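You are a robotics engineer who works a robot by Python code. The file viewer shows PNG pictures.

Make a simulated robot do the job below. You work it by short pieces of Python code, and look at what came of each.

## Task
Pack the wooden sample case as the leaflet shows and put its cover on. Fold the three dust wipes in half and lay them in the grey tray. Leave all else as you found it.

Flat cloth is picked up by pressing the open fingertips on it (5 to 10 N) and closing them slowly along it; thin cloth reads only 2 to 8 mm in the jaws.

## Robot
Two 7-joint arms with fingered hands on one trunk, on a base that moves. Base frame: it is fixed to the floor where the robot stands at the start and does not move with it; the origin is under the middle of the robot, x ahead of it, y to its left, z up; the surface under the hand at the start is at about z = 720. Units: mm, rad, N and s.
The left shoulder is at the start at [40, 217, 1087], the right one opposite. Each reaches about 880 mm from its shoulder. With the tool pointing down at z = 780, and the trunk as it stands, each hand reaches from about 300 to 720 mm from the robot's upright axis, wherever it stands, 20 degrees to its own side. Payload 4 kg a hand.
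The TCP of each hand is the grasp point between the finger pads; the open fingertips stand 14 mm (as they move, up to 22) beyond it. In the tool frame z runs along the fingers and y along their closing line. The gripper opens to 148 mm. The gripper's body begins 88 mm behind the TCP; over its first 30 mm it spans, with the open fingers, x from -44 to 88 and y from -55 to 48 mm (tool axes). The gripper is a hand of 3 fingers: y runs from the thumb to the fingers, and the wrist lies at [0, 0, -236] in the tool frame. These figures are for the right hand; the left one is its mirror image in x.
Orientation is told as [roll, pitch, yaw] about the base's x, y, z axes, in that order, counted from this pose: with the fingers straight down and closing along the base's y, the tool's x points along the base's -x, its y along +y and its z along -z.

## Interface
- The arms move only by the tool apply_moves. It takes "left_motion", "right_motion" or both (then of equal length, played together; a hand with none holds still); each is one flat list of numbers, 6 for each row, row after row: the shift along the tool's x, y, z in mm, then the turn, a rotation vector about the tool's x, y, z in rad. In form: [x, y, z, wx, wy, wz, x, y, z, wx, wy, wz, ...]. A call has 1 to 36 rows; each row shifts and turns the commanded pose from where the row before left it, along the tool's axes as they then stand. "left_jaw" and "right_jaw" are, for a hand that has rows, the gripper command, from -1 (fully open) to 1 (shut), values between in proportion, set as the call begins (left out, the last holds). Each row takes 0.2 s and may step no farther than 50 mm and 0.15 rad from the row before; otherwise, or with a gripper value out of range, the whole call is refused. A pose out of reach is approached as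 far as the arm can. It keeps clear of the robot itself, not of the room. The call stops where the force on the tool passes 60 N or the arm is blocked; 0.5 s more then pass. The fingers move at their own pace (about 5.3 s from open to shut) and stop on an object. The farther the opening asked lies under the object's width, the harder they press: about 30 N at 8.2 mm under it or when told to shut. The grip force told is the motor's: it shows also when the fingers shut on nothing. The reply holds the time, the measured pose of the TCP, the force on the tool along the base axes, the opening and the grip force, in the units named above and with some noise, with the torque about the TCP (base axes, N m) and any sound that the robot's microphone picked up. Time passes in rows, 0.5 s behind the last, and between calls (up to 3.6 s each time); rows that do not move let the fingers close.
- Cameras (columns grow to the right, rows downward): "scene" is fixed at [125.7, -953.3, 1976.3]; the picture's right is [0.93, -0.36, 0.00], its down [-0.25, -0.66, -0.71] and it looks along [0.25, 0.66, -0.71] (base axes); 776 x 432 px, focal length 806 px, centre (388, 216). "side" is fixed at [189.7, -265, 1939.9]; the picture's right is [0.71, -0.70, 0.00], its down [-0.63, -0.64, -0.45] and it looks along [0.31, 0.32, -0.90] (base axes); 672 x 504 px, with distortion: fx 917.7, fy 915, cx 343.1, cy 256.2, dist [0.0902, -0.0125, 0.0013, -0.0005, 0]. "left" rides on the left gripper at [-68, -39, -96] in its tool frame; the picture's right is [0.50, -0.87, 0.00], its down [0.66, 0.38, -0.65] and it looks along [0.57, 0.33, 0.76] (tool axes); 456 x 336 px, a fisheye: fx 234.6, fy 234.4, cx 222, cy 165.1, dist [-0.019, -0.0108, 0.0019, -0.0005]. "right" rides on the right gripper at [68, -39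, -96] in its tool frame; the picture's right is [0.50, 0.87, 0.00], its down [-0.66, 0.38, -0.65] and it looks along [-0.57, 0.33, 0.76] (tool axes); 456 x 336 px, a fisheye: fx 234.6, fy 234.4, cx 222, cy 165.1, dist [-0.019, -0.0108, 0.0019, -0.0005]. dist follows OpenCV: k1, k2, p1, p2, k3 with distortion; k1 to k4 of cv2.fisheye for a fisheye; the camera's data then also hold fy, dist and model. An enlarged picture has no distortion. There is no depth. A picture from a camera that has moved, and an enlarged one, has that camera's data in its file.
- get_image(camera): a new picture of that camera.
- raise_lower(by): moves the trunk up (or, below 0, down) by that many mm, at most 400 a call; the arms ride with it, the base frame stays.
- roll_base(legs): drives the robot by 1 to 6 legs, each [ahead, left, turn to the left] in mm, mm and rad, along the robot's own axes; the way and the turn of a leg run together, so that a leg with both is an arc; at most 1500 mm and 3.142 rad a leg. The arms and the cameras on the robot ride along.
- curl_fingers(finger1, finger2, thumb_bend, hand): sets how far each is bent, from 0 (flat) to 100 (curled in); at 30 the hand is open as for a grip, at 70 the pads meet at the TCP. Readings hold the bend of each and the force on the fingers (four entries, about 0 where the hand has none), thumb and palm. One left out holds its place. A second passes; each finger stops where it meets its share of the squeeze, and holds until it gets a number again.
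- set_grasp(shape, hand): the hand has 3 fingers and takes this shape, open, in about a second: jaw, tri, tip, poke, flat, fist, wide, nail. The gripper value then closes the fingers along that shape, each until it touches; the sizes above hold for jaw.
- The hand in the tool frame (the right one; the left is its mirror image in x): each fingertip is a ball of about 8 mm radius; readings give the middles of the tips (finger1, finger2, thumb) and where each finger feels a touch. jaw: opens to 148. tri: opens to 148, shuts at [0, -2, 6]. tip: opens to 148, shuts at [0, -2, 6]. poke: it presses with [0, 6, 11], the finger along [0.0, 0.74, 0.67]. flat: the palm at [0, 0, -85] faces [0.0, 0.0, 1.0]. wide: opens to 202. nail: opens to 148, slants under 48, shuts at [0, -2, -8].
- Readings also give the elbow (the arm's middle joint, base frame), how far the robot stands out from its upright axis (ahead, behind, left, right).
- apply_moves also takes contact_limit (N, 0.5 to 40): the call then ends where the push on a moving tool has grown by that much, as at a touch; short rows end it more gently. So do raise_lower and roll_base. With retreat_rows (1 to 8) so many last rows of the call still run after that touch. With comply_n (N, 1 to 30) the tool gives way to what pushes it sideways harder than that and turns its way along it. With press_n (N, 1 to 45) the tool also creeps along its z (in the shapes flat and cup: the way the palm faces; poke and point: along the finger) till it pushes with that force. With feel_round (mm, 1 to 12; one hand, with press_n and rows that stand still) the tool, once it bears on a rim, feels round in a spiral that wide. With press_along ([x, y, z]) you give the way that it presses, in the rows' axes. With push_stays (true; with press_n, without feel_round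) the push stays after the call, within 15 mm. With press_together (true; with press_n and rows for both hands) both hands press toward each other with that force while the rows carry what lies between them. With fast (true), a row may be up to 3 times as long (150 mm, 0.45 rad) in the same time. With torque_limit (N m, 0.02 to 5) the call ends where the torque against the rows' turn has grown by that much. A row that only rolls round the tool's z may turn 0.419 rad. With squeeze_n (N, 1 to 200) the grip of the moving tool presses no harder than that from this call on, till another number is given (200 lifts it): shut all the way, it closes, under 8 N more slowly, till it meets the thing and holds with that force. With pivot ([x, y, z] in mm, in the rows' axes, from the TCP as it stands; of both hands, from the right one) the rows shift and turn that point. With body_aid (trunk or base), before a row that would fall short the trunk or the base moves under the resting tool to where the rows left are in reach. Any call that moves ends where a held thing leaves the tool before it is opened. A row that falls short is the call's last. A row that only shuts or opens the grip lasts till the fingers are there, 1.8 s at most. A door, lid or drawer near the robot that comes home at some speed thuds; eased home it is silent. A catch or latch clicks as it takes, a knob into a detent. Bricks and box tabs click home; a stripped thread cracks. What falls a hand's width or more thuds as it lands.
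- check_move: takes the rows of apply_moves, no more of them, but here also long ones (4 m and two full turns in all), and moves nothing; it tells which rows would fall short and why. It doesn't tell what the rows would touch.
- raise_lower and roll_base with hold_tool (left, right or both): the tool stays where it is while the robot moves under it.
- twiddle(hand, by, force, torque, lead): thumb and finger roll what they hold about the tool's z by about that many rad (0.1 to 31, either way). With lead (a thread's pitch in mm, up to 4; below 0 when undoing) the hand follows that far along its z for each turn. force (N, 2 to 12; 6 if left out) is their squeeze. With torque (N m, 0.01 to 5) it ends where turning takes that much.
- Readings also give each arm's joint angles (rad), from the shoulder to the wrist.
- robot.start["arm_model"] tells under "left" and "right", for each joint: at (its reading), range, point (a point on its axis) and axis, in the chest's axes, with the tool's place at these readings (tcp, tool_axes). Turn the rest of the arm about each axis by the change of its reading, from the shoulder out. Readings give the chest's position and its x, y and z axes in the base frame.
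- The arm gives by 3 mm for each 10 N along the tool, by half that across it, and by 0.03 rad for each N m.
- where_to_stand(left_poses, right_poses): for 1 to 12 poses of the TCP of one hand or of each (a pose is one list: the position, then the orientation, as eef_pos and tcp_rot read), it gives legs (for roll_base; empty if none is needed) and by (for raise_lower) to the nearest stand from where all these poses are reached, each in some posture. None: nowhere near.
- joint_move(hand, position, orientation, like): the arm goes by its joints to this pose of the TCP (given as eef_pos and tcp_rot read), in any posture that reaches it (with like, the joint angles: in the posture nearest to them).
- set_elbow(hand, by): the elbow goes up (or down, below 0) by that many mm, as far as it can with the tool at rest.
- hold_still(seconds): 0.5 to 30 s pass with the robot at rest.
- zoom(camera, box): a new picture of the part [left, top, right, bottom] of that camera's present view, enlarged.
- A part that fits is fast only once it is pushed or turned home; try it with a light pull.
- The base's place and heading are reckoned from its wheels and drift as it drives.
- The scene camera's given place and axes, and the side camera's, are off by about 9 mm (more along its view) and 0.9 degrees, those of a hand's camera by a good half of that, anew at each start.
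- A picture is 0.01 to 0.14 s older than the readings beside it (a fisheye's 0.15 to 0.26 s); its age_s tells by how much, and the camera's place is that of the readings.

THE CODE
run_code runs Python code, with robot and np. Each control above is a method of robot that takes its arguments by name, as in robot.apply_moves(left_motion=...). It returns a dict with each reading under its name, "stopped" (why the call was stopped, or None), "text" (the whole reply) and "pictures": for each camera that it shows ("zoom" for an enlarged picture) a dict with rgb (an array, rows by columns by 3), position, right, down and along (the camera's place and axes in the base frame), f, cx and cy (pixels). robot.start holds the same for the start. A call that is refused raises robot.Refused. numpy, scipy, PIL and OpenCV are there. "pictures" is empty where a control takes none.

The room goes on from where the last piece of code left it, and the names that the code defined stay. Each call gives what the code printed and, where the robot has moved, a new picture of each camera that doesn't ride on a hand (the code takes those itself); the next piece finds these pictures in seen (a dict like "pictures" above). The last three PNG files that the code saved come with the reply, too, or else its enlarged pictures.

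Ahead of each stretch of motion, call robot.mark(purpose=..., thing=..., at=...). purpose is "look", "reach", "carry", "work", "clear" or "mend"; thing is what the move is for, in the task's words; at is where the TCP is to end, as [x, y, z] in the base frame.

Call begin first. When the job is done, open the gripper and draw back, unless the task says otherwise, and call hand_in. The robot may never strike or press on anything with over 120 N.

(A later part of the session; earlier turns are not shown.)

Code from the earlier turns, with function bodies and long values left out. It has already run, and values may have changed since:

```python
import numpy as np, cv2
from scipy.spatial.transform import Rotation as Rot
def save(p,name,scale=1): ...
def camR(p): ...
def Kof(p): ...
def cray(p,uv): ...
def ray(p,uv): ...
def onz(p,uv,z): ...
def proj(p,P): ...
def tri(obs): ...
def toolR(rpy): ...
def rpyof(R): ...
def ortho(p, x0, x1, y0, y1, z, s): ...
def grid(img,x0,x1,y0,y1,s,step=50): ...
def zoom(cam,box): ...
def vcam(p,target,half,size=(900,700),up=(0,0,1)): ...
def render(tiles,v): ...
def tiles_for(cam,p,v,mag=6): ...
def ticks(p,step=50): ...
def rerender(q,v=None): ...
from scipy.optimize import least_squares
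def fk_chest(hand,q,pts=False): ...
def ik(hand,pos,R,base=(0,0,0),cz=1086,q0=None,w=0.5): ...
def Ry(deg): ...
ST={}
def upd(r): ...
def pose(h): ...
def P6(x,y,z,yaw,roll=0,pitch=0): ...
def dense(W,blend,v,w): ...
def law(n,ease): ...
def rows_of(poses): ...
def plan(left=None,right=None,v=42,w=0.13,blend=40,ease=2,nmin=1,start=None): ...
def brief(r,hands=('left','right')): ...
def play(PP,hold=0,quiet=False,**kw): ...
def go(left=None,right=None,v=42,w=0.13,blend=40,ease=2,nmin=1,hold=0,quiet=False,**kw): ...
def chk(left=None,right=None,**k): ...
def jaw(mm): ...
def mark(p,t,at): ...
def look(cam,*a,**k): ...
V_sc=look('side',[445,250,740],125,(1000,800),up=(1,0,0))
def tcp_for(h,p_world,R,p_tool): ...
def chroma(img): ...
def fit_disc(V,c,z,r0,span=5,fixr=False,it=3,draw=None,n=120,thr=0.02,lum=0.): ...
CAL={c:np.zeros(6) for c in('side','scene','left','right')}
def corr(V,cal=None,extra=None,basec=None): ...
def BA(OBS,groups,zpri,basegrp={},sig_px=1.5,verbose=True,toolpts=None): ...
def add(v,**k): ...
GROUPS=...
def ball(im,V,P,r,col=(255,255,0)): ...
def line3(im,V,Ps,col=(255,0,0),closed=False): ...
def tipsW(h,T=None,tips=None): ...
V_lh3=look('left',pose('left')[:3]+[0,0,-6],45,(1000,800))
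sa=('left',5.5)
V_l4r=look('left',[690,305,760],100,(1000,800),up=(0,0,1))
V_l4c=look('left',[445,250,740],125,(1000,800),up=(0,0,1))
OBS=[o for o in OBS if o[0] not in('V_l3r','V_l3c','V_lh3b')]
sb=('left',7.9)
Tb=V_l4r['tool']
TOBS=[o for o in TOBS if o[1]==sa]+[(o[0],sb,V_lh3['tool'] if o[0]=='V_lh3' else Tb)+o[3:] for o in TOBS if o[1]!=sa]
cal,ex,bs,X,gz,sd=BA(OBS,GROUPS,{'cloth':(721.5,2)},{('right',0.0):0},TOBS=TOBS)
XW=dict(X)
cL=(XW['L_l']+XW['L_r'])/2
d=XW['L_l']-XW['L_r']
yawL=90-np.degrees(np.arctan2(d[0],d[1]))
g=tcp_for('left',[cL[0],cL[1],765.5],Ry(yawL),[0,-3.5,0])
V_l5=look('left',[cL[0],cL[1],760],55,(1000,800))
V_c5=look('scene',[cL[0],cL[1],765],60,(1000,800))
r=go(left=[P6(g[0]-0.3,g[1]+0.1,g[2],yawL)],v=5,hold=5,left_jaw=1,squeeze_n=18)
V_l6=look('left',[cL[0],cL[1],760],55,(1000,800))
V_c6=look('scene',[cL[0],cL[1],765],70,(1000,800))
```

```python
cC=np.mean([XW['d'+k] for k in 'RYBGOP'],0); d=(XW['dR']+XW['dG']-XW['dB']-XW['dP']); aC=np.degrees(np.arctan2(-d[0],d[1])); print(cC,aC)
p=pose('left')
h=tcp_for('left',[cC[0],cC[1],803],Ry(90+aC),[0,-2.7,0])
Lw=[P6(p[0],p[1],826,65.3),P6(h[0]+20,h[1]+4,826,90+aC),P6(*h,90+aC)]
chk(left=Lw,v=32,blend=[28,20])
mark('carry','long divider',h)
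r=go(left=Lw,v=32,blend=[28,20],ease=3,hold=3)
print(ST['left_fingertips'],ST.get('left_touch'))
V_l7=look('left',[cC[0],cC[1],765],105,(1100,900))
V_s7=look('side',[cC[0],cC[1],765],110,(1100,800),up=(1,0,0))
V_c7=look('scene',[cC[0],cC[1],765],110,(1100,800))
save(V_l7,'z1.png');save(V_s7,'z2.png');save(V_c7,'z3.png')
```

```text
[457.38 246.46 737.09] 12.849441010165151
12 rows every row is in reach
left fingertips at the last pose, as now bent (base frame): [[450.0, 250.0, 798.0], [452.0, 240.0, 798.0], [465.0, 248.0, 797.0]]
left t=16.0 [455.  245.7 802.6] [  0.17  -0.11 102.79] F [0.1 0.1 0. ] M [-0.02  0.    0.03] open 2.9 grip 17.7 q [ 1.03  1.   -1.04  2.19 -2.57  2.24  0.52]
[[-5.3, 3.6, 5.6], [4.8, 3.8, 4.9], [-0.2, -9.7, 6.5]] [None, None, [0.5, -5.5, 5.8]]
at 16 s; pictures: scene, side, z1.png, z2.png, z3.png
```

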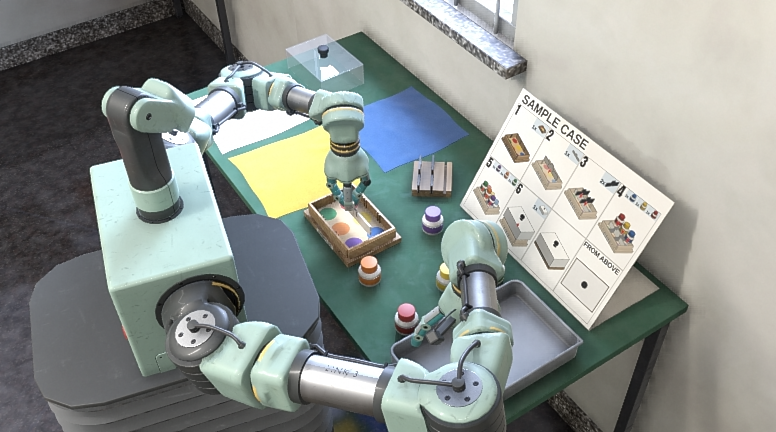

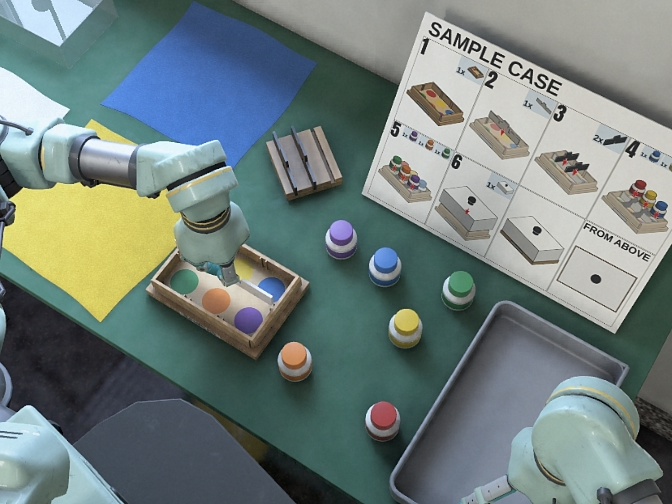

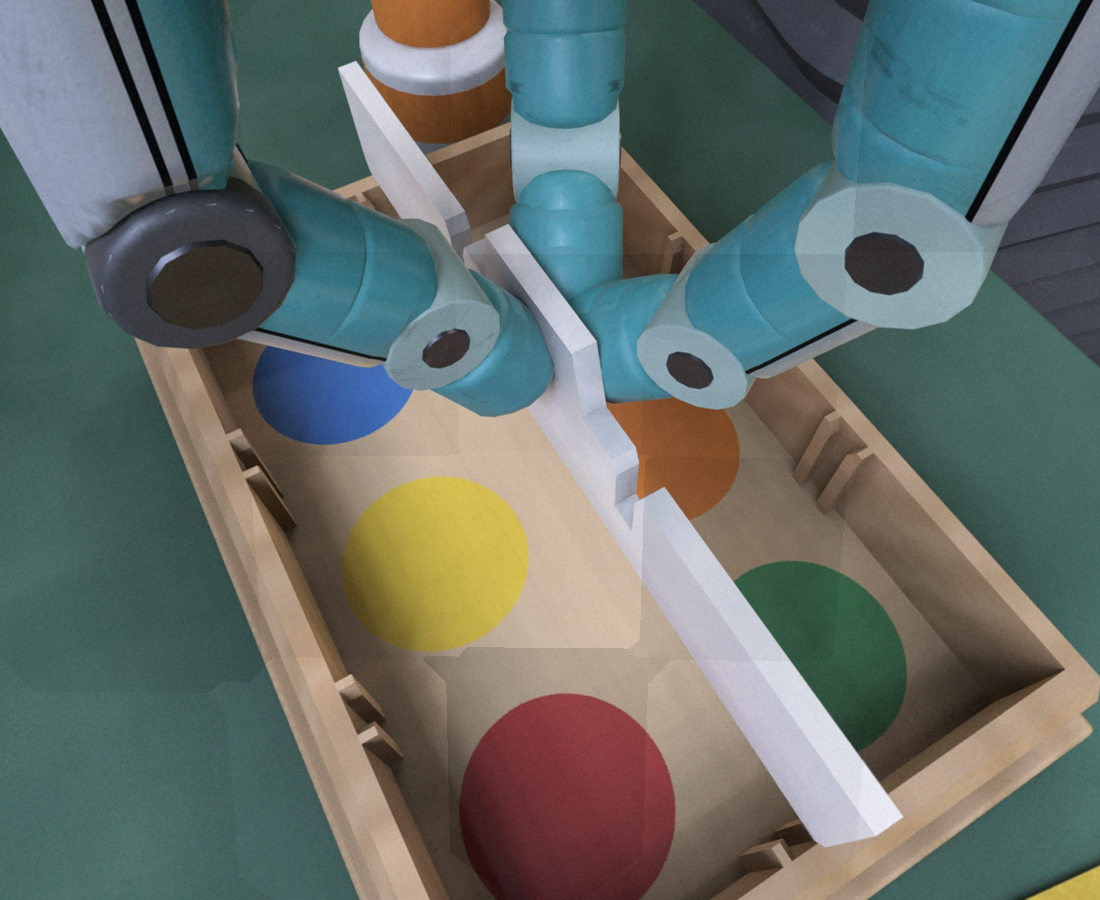

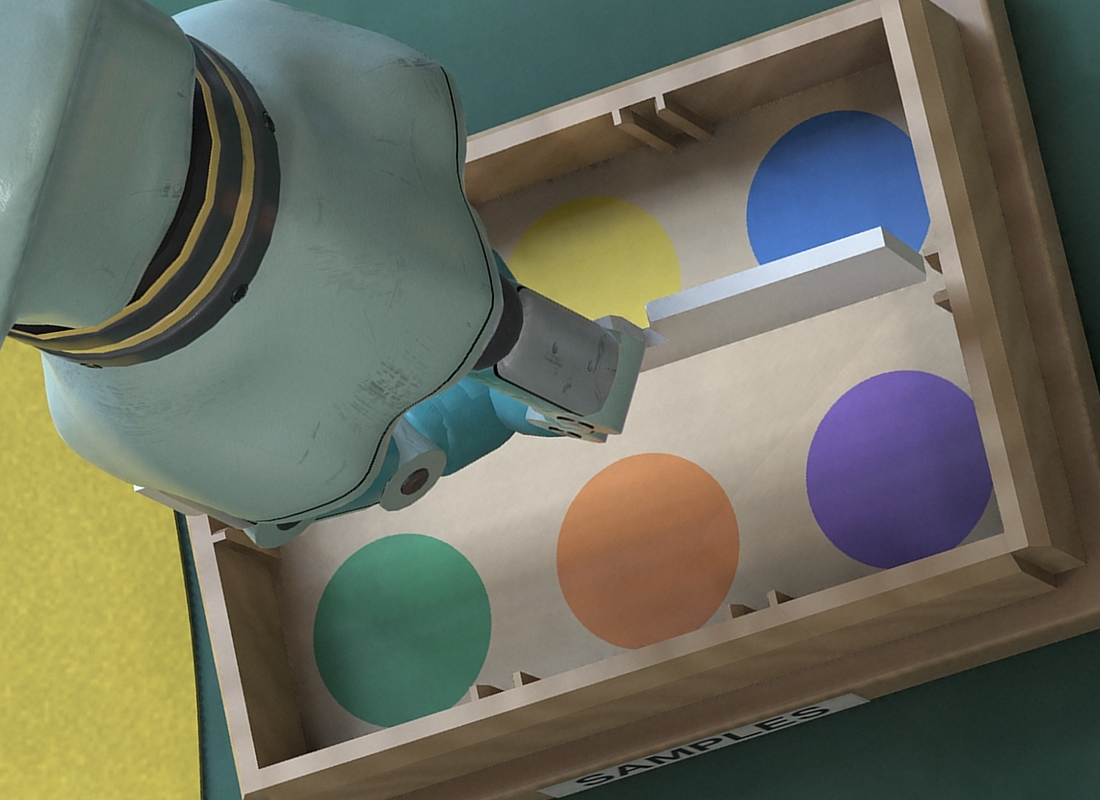

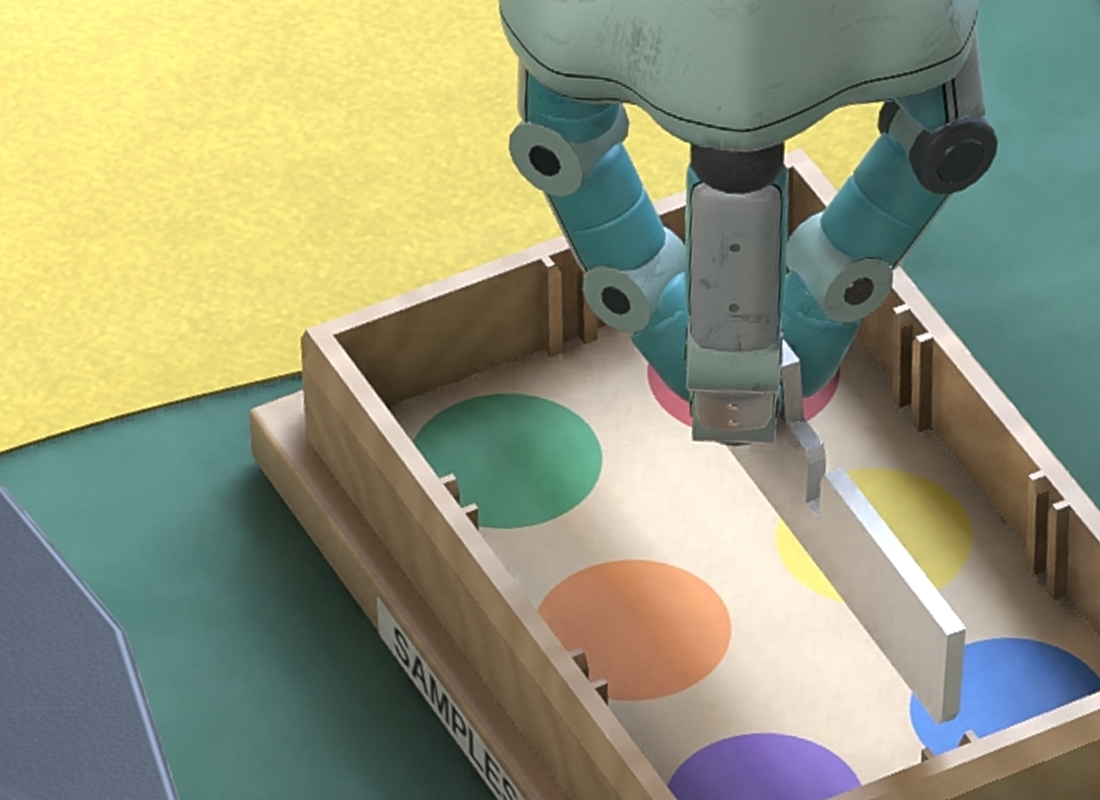

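```python
for k in 'RYBGO':
    f=fit_disc(V_l7,onz(V_l7,proj(corr(V_l7),XW['d'+k]),737),737,20,span=2.5)
    if f:
        print(k,f[0],proj(corr(V_l7),XW['d'+k]),f[2],f[3]); OBS.append(('V_l7','d'+k,f[0],0.7 if f[3]>.7 else 2))
add('V_l7',I_NL=(1063,669))
cal,ex,bs,X,gz,sd=BA(OBS,GROUPS,{'cloth':(721.5,2)},{('right',0.0):0},TOBS=TOBS)
CAL.update(cal);XW=dict(X)
def caseframe():
    c=np.mean([XW['d'+k] for k in 'RYBGOP'],0); d=(XW['dR']+XW['dG']-XW['dB']-XW['dP']); a=np.arctan2(-d[0],d[1])
    return c,a
cC,a=caseframe(); aC=np.degrees(a); RC=Rot.from_euler('z',a).as_matrix(); print(cC,aC)
for k in ('I_FL','I_FR','I_NL','I_NR'): print(k,RC.T@(XW[k]-cC))
def fit_rigid(obs,x0,frameR,frameT):
    # obs: (corrected view, local point, uv); pose in the given frame
    def f(x): 
        R=Rot.from_euler('xyz',x[3:6]).as_matrix()
        return np.concatenate([proj(V,frameT+frameR@(x[:3]+R@np.array(p,float)))-np.array(uv) for V,p,uv in obs])
    s=least_squares(f,x0,loss='soft_l1',f_scale=2,x_scale='jac'); e=f(s.x).reshape(-1,2)
    sd=np.sqrt(np.diag(np.linalg.inv(s.jac.T@s.jac)))*1.5
    print('pos',s.x[:3],'deg',np.degrees(s.x[3:6]),'sd',sd[:3],np.degrees(sd[3:6]));print('res',np.round(e,1).tolist());return s.x
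ql=corr(V_l7,extra=ex[('left',V_l7['t'])]);qs=corr(V_s7);qc=corr(V_c7)
Lh=81.2
obs=[(ql,(2,-Lh,26),(338,68)),(ql,(-2,-Lh,26),(355,61)),(ql,(2,Lh,26),(877,835)),(ql,(-2,Lh,26),(902,817)),(ql,(2,Lh,2),(828,846)),
(ql,(2,-13,39),(485,235)),(ql,(-2,-13,39),(507,224)),(ql,(2,13,39),(571,353)),(ql,(-2,13,39),(597,342)),
(qs,(2,-Lh,26),(881,227)),(qs,(-2,-Lh,26),(886,247)),(qs,(-2,-Lh,2),(926,278)),(qs,(-2,Lh,26),(135,489)),
(qc,(-2,-Lh,26),(946,633)),(qc,(2,-Lh,26),(965,629)),(qc,(2,-Lh,2),(960,713))]
x=fit_rigid(obs,np.array([0,0,33,0,0,0.]),RC,cC)
# ribs
qsc=corr(V_sc)
for nm,uv in [('left rib far',(196,404)),('left rib far in',(199,410)),('left rib near',(204,439)),('left rib near out',(206,445)),('far rib1 in',(329,171)),('far rib2 in',(360,160)),('far rib3 in',(531,101)),('far rib4 in',(561,90))]:
    print(nm,RC.T@(onz(qsc,uv,gz['rim'])-cC))
V_s7b=look('side',cC+RC@[0,-80,25],25,(900,700),up=(1,0,0)); V_l7b=look('left',cC+RC@[0,78,25],25,(900,700))
save(V_s7b,'z1.png');save(V_l7b,'z2.png')
```

```text
R [566.77 802.88] [568.64 807.42] 19.844904169438177 0.75
Y [435.19 558.62] [436.19 561.23] 19.924567727362607 1.0
B [334.86 373.55] [335.7  375.15] 19.813106475350985 0.5416666666666666
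G [804.07 653.65] [807.68 656.77] 20.044095281711176 0.6166666666666667
O [651.29 445.11] [654.04 447.44] 20.176314987387734 0.38333333333333336
rms px 1.7608184701599743
  big V_sj jP [-3.01 -0.73]
  big V_ch2 tool(17.4, 10.05, 6.4) [-1.36 -3.97]
  big V_ch2 tool(-17.4, 10.05, 6.4) [-0.83  3.85]
  big V_sh2 tool(-17.4, 10.05, 6.4) [1.74 5.76]
  big V_sh3 tool(0, -20.1, 6.4) [ 3.25 -0.95]
  big V_ch3 tool(17.4, 10.05, 6.4) [ -4.15 -10.34]
  big V_lh3 tool(17.4, 10.05, 6.4) [1.64 3.07]
  big V_lh3 tool(0, -20.1, 6.4) [-6.8  -4.76]
side [-1.95  4.43 -7.66] [ 0.05 -0.13 -0.01] +- [2.85 2.85 3.09] [0.12 0.12 0.14]
scene [-4.32 -4.33  7.93] [0.72 0.8  0.79] +- [3.77 3.54 3.71] [0.1  0.1  0.14]
left [-1.7  -0.13 -0.8 ] [ 0.51 -0.15  0.29] +- [0.42 0.4  0.44] [0.11 0.12 0.15]
right [-0.46  2.82  3.59] [ 0.3  -0.12 -0.05] +- [1.32 1.27 1.  ] [0.13 0.13 0.19]
('left', 1.9) [-0.27 -0.78  0.03] [-0.02  0.02 -0.04]
('left', 5.5) [ 0.26  0.03 -0.65] [-0.    0.03  0.05]
('left', 7.9) [0.12 0.   0.39] [ 0.03 -0.06 -0.01]
('left', 16.0) [-0.06  0.51  0.32] [ 0.01  0.   -0.02]
('right', 0.0) [-0.02  0.01 -0.13] [-0.02  0.01 -0.  ]
('right', 1.9) [ 0.05  0.17 -0.09] [-0.01 -0.02  0.  ]
{0: array([-0.82,  0.57,  0.  ])} {'cap': np.float64(772.5), 'cloth': np.float64(722.09), 'dtop': np.float64(758.33), 'floor': np.float64(736.91), 'rack': np.float64(741.18), 'rim': np.float64(762.54), 'ttop': np.float64(771.4)}
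[457.48 246.16 736.91] 12.890941254600916
I_FL [53.74 81.66 25.65]
I_FR [ 53.99 -81.59  25.64]
I_NL [-53.58  81.92  25.65]
I_NR [-54.07 -81.63  25.59]
pos [-0.62  0.55 33.46] deg [ 0.94  2.21 -0.19] sd [0.21 0.11 0.15] [0.14 0.41 0.07]
res [[0.0, 1.3], [1.0, 1.3], [-1.5, -1.1], [0.7, -2.2], [-4.4, -0.1], [-0.6, -0.4], [0.5, 0.2], [0.0, 0.4], [-1.1, -0.9], [-2.3, 0.1], [-3.0, -0.6], [0.0, -0.5], [-3.0, 2.0], [0.1, 0.1], [-0.8, -2.3], [-3.0, 0.8]]
left rib far [ 5.34 80.29 25.63]
left rib far in [ 3.6  79.81 25.63]
left rib near [-4.04 80.03 25.63]
left rib near out [-5.69 79.82 25.63]
far rib1 in [52.29 32.33 25.63]
far rib2 in [52.35 23.6  25.63]
far rib3 in [ 52.26 -23.82  25.63]
far rib4 in [ 52.4  -32.06  25.63]
at 16 s; pictures: z1.png, z2.png
```

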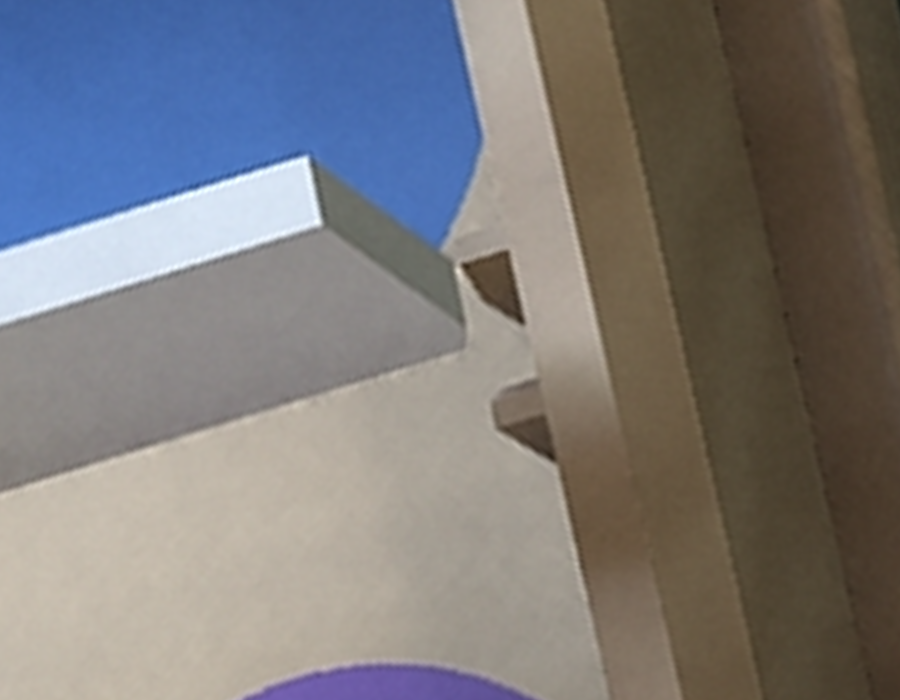

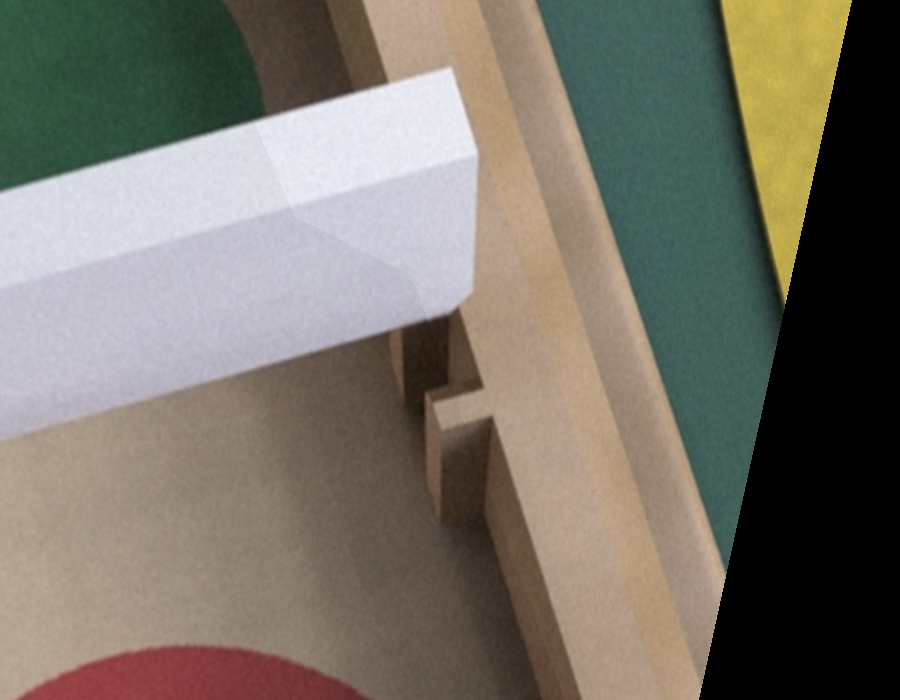

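```python
def tool_for(x,Tm,frameR,frameT,target):
    Rd=frameR@Rot.from_euler('xyz',x[3:6]).as_matrix();pd=frameT+frameR@x[:3]
    Rg=frameR@Rot.from_euler('xyz',target[3:6]).as_matrix();pg=frameT+frameR@np.array(target[:3],float)
    D=Rg@Rd.T
    return np.r_[pg+D@(Tm[:3]-pd),rpyof(D@toolR(Tm[3:]))]
Tm=pose('left')
A=tool_for(x,Tm,RC,cC,[0,0,29,0,0,0]);B=tool_for(x,Tm,RC,cC,[0,0,-1.5,0,0,0]); print(A,np.degrees(A[3:]),B)
mark('carry','long divider',B)
PP=plan(left=[A,B],v=4,w=0.015,blend=1,ease=1); print(len(PP['left']))
r=play(PP,hold=1,contact_limit=5)
print(r['text'][:600])
V_l8=look('left',[cC[0],cC[1],755],105,(1100,900))
V_s8=look('side',[cC[0],cC[1],755],110,(1100,800),up=(1,0,0))
save(V_l8,'z1.png');save(V_s8,'z2.png')
```

```text
[454.4  245.54 798.04  -0.04   0.01   1.8 ] [ -2.04   0.83 102.98] [454.4  245.54 767.54  -0.04   0.01   1.8 ]
13
STOPPED: stopped in row 10 (left hand): the force on the tool changed by as much as was asked; the commanded pose now lies on the row's line, as far along as the tool got
left t=18.6 [454.7 247.6 780.8] [ -2.12   0.97 103.42] F [-1.7  3.3  1.4] M [-0.06  0.02  0.04] open 3.2 grip 17.8 q [ 0.95  1.01 -1.02  2.21 -2.6   2.15  0.57]
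time: 18.6
left_eef_pos: [454.7, 247.6, 780.8]
left_tcp_rot: [-0.037, 0.017, 1.805]
left_ft_force: [-1.7, 3.3, 1.4]
left_moment: [-0.06, 0.02, 0.04]
left_opening: 3.2
left_grasp_force: 17.8
left_shape: jaw
left_bend: [71.0, 71.0, 69.0]
left_finger forces: [0.0, 0.0, 0.0, 0.1, 17.6, 0.0]
left_fingertips: [[-6.2, 3.5, 6.0], [5.0, 3.9, 4.0], [-0.2, -9.7, 6.5]]
left_touch: [-, -, [0.1, -4.9, 5.0]]
left_joint angles: [0.948, 1.014, -1.023, 2.213, -2.604, 2.147, 0.569]
left_elbow: [288.0, 478.0, 975.0]
right_eef_pos: [499.4, -250.5, 900.6]
right_tcp_rot: [0.0, 0.0, 0.0]
right_ft_force: [-0.4, 0.7, 0
at 19 s; pictures: scene, side, z1.png, z2.png
```

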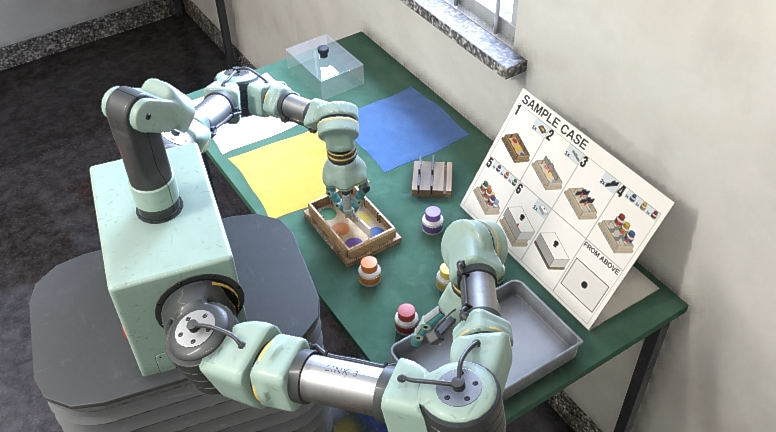

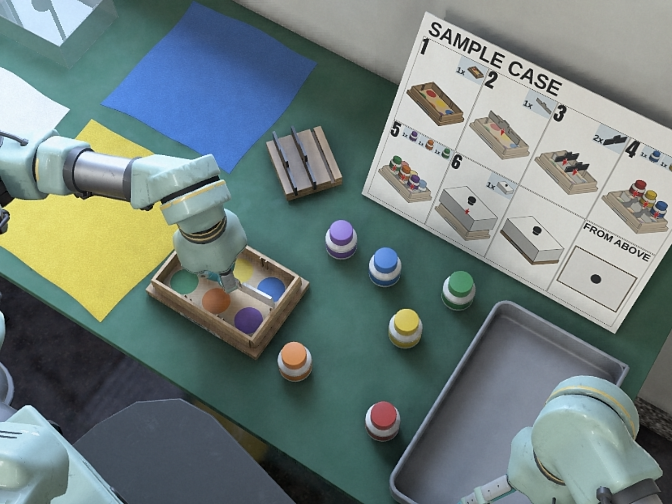

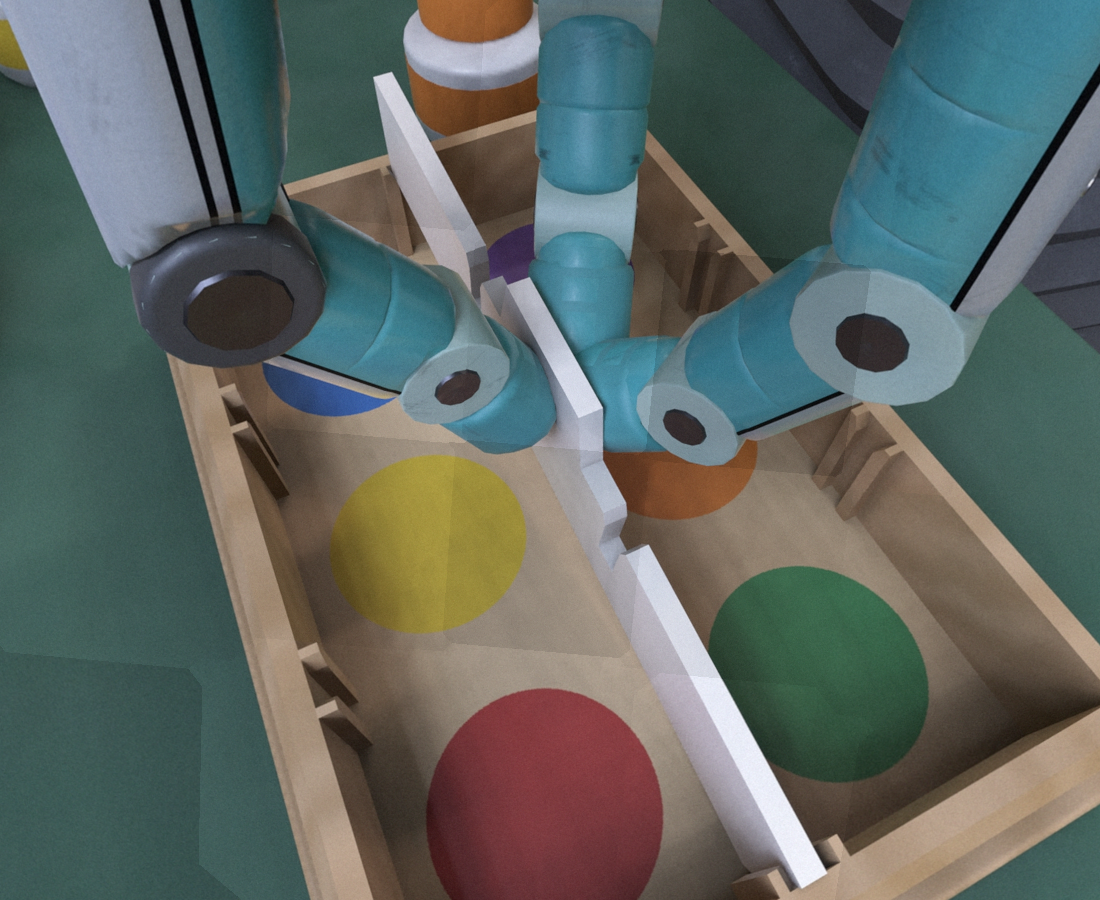

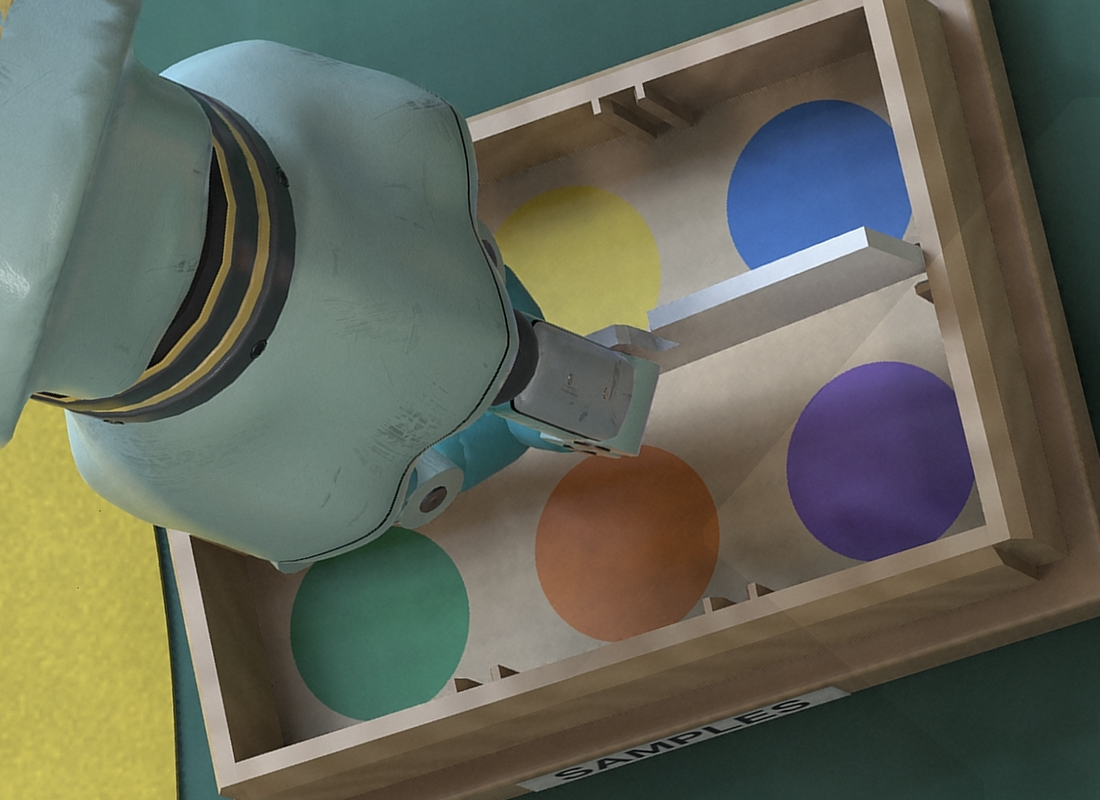

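```python
V_s8b=look('side',cC+RC@[0,-80,25],25,(900,700),up=(1,0,0)); V_l8b=look('left',cC+RC@[0,-78,25],25,(900,700))
V_c8=look('scene',cC+RC@[0,-40,25],60,(1100,800))
save(V_s8b,'z1.png');save(V_l8b,'z2.png');save(V_c8,'z3.png')
for k in 'BOPG':
    q=corr(V_s8);f=fit_disc(q,XW['d'+k],cC[2],20,span=2.5); print(k,RC.T@(np.r_[f[1],cC[2]]-XW['d'+k]),f[2:])
for k in 'RYG':
    q=corr(V_l8);f=fit_disc(q,XW['d'+k],cC[2],20,span=2.5); print(k,RC.T@(np.r_[f[1],cC[2]]-XW['d'+k]),f[2:])
```

```text
B [0.12 0.01 0.  ] (np.float64(19.964726238139246), 0.575)
O [ 0.01  0.01 -0.03] (np.float64(19.97795436188394), 0.8583333333333333)
P [-0.03  0.08 -0.04] (np.float64(19.985683060007073), 0.775)
G [-0.09 -0.11  0.03] (np.float64(19.9205771203093), 0.7666666666666667)
R [-0.46  0.15  0.03] (np.float64(19.926009292732864), 0.7083333333333334)
Y [-0.36  0.22  0.01] (np.float64(19.99722765874708), 1.0)
G [-0.44  0.06  0.03] (np.float64(19.926892345122162), 0.8416666666666667)
at 19 s; pictures: z1.png, z2.png, z3.png
```

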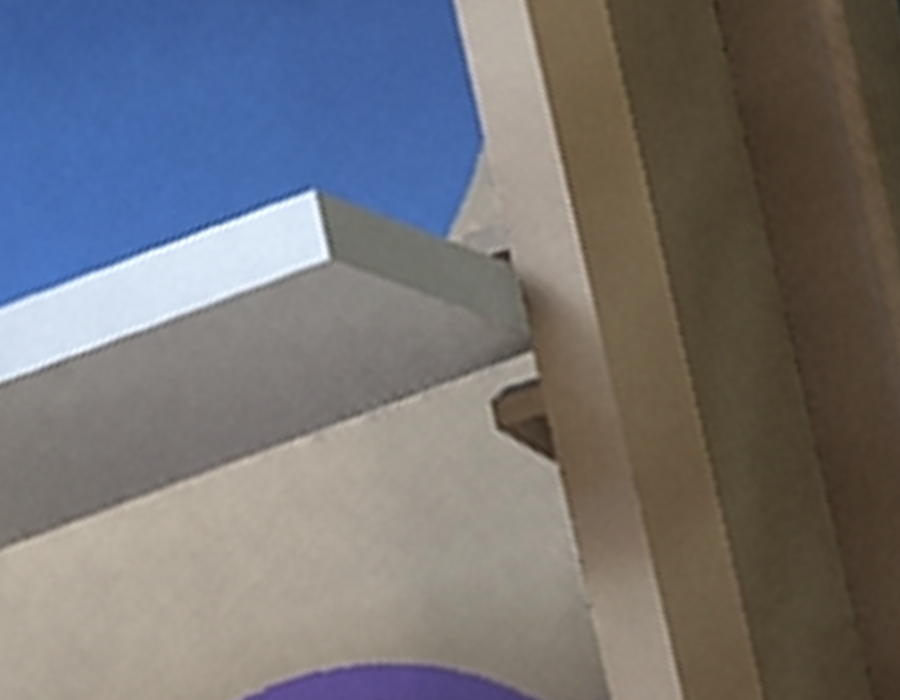

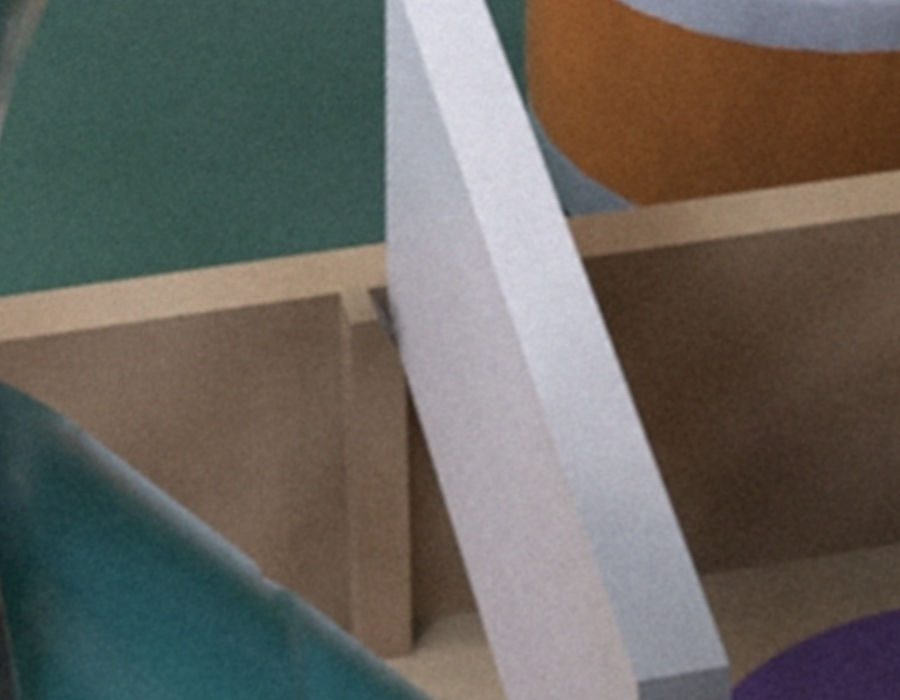

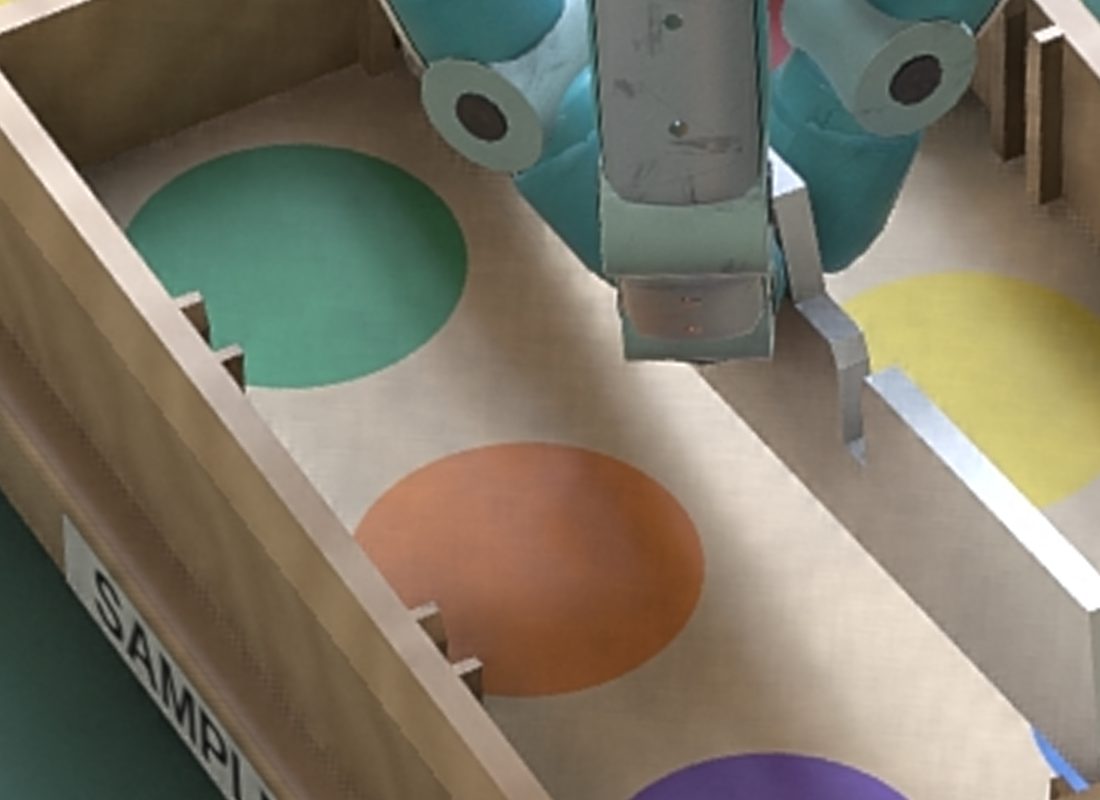

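```python
ql=corr(V_l8,extra=np.r_[RC@[0.42,-0.15,0],0,0,0]);qs=corr(V_s8);qsb=corr(V_s8b);qc=corr(V_c8)
obs=[(ql,(2,-Lh,26),(374,77)),(ql,(-2,-Lh,26),(391,72)),(ql,(2,Lh,26),(800,888)),(ql,(-2,Lh,26),(826,874)),
(ql,(2,-13,39),(507,286)),(ql,(-2,-13,39),(529,277)),(ql,(2,13,39),(578,417)),(ql,(-2,13,39),(602,408)),
(qs,(2,-Lh,26),(863,226)),(qs,(-2,-Lh,26),(867,246)),(qc,(-2,-Lh,26),(1092,611)),(qc,(-2,-13,39),(775,198)),(qc,(2,-13,39),(807,187))]
x8=fit_rigid(obs,np.array([0,0,12,-.1,0,0.]),RC,cC)
R8=Rot.from_euler('xyz',x8[3:]).as_matrix()
for nm,p in [('R bottom',(0,-Lh+1.5,0)),('R low',(0,-Lh,1.5)),('R top',(0,-Lh,26)),('L bottom',(0,Lh-1.5,0)),('L top',(0,Lh,26))]: print(nm,x8[:3]+R8@p)
Tm=pose('left');print('tcp in case',RC.T@(Tm[:3]-cC),'in divider',R8.T@(RC.T@(Tm[:3]-cC)-x8[:3]))
print(tool_for(x8,Tm,RC,cC,[0,0,0,0,0,0]))
save(V_l8,'z1.png',0.4)
```

```text
pos [ 0.88 -1.99 11.97] deg [-8.05  0.34  0.11] sd [0.37 0.1  0.13] [0.13 0.6  0.11]
res [[-0.6, 0.2], [0.7, 0.2], [0.2, 0.1], [-0.6, -0.9], [-0.2, -0.5], [0.5, 0.5], [0.4, 0.9], [0.5, 0.2], [0.8, -0.7], [1.4, -1.2], [-1.1, 0.2], [0.2, -0.2], [0.1, -1.5]]
R bottom [  1.09 -80.9   23.14]
R low [  1.11 -82.18  24.83]
R top [  1.25 -78.75  49.09]
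L bottom [ 0.67 76.92  0.8 ]
L top [ 0.81 82.05 26.34]
tcp in case [-2.39  2.02 43.89] in divider [-3.45 -0.49 32.15]
[454.22 244.91 769.06  -0.04  -0.12   1.8 ]
at 19 s; pictures: z1.png
```

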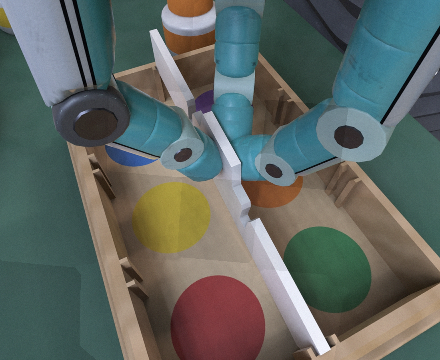

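```python
Rt=toolR(Tm[3:]);pin=Tm[:3]+Rt@[0,-2.5,5.5];pl=R8.T@(RC.T@(pin-cC)-x8[:3]);print(pl)
tg=cC+RC@(pl+[0.3,0,-1.2])-Rt@[0,-2.5,5.5];print(tg)
mark('mend','long divider',tg)
r=go(left=[np.r_[tg,Tm[3],Tm[4],np.radians(103.0)]],v=2.5,ease=1,hold=2,contact_limit=12)
V_l9=look('left',[cC[0],cC[1],755],105,(1100,900))
V_s9=look('side',[cC[0],cC[1],755],110,(1100,800),up=(1,0,0))
save(V_l9,'z1.png');save(V_s9,'z2.png')
```

```text
[-0.72  0.19 26.81]
[454.38 245.72 767.92]
STOPPED: stopped in row 6 (left hand): the force on the tool changed by as much as was asked; the commanded pose now lies on the row's line, as far along as the tool got
left t=20.2 [455.  246.9 780. ] [ -2.41   0.97 103.42] F [-2.1  2.6  2.4] M [0.   0.03 0.04] open 3.4 grip 18.1 q [ 0.95  1.01 -1.02  2.21 -2.61  2.14  0.57]
at 20 s; pictures: scene, side, z1.png, z2.png
```

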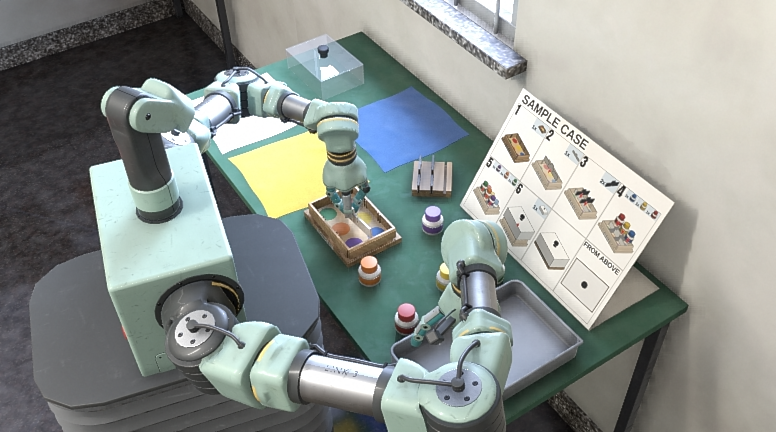

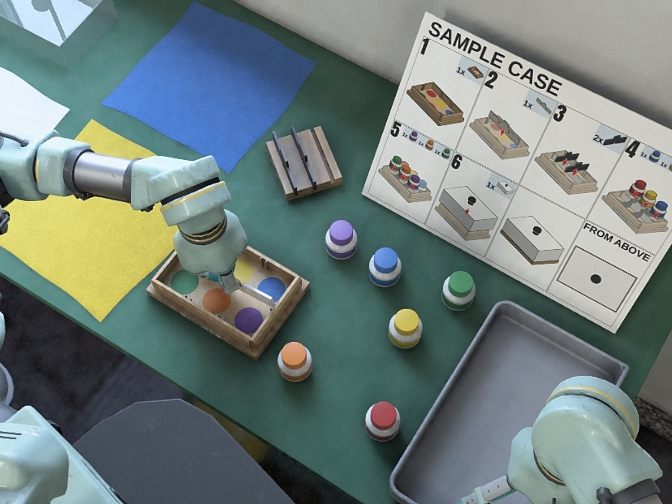

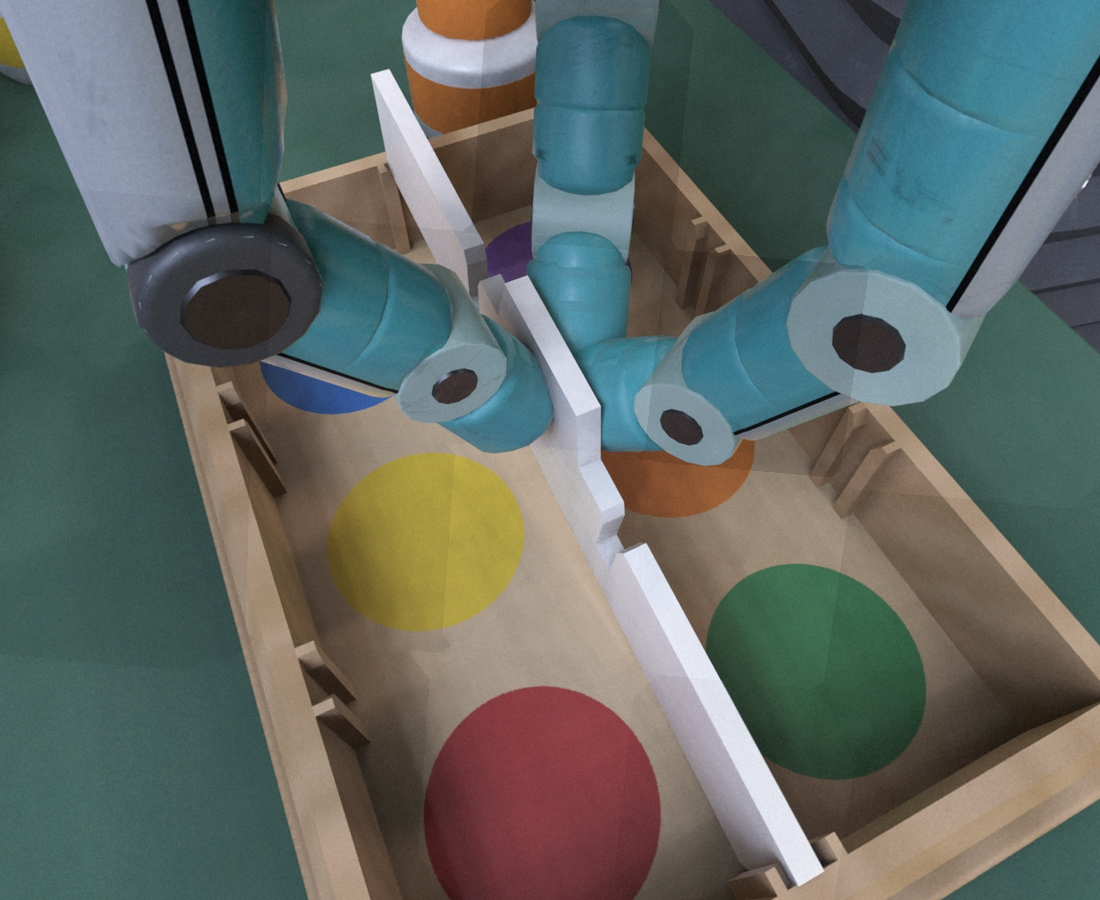

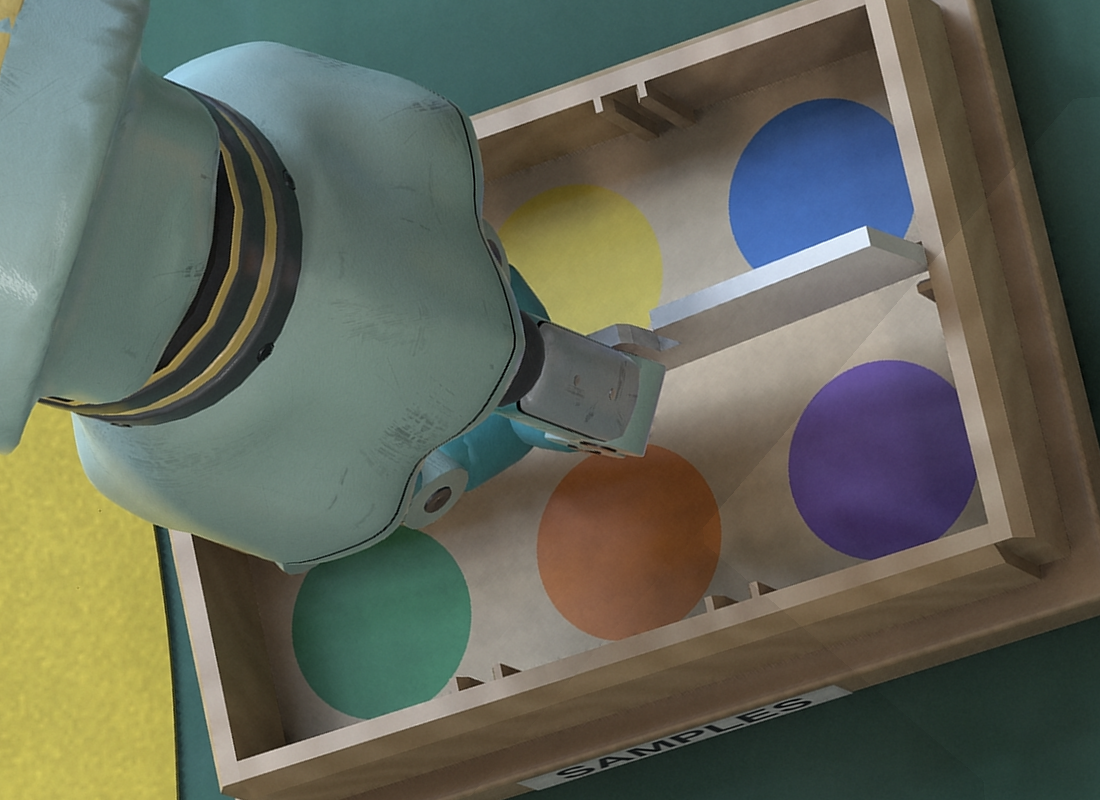

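```python
def update_case(Vs,keys='RYBGOP',mincov=.45):
    q=corr(Vs);A=[];Bp=[]
    for k in keys:
        f=fit_disc(q,XW['d'+k],cC[2],20,span=3)
        if f and f[3]>mincov and abs(f[2]-19.96)<.25: A.append(XW['d'+k][:2]);Bp.append(f[1])
    A=np.array(A);Bp=np.array(Bp);a=A-A.mean(0);b=Bp-Bp.mean(0);th=np.arctan2((a[:,0]*b[:,1]-a[:,1]*b[:,0]).sum(),(a*b).sum())
    R2=Rot.from_euler('z',th).as_matrix();c0,a0=caseframe()
    c=np.r_[Bp.mean(0),c0[2]]+R2@(c0-np.r_[A.mean(0),c0[2]]);print('case',len(A),c,np.degrees(a0+th))
    return c,np.degrees(a0+th),Rot.from_euler('z',a0+th).as_matrix()
cC,aC,RC=update_case(V_s9,'BOPG')
Tm=pose('left');x9=x8.copy();x9[2]-=0.3;x9[3]+=np.radians(.2)
A=tool_for(x9,Tm,RC,cC,[0,0,35,0,0,0]);B=tool_for(x9,Tm,RC,cC,[0,0,29,0,0,0]);print(A,np.degrees(A[3:]))
mark('mend','long divider',B)
r=go(left=[A,B],v=5,w=0.03,blend=2,ease=1,hold=3,left_jaw=1,squeeze_n=32)
print(ST['left_fingertips'])
V_l10=look('left',[cC[0],cC[1],765],105,(1100,900))
V_s10=look('side',[cC[0],cC[1],765],110,(1100,800),up=(1,0,0))
V_c10=look('scene',[cC[0],cC[1],765],110,(1100,800))
save(V_l10,'z1.png');save(V_s10,'z2.png');save(V_c10,'z3.png')
```

```text
case 4 [457.71 245.76 736.91] 12.940829882928368
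[454.49 244.39 803.52  -0.05  -0.12   1.8 ] [ -2.8   -6.88 103.31]
left t=22.2 [454.4 243.1 796.9] [ -2.52  -6.93 102.9 ] F [-0.3  0.4 -0.5] M [-0.08 -0.07  0.01] open 3.8 grip 30.3 q [ 1.18  0.96 -1.27  2.22 -2.64  2.25  0.62]
[[-4.9, 5.7, 5.1], [5.2, 5.3, 3.7], [0.7, -9.4, 4.8]]
at 22 s; pictures: scene, side, z1.png, z2.png, z3.png
```

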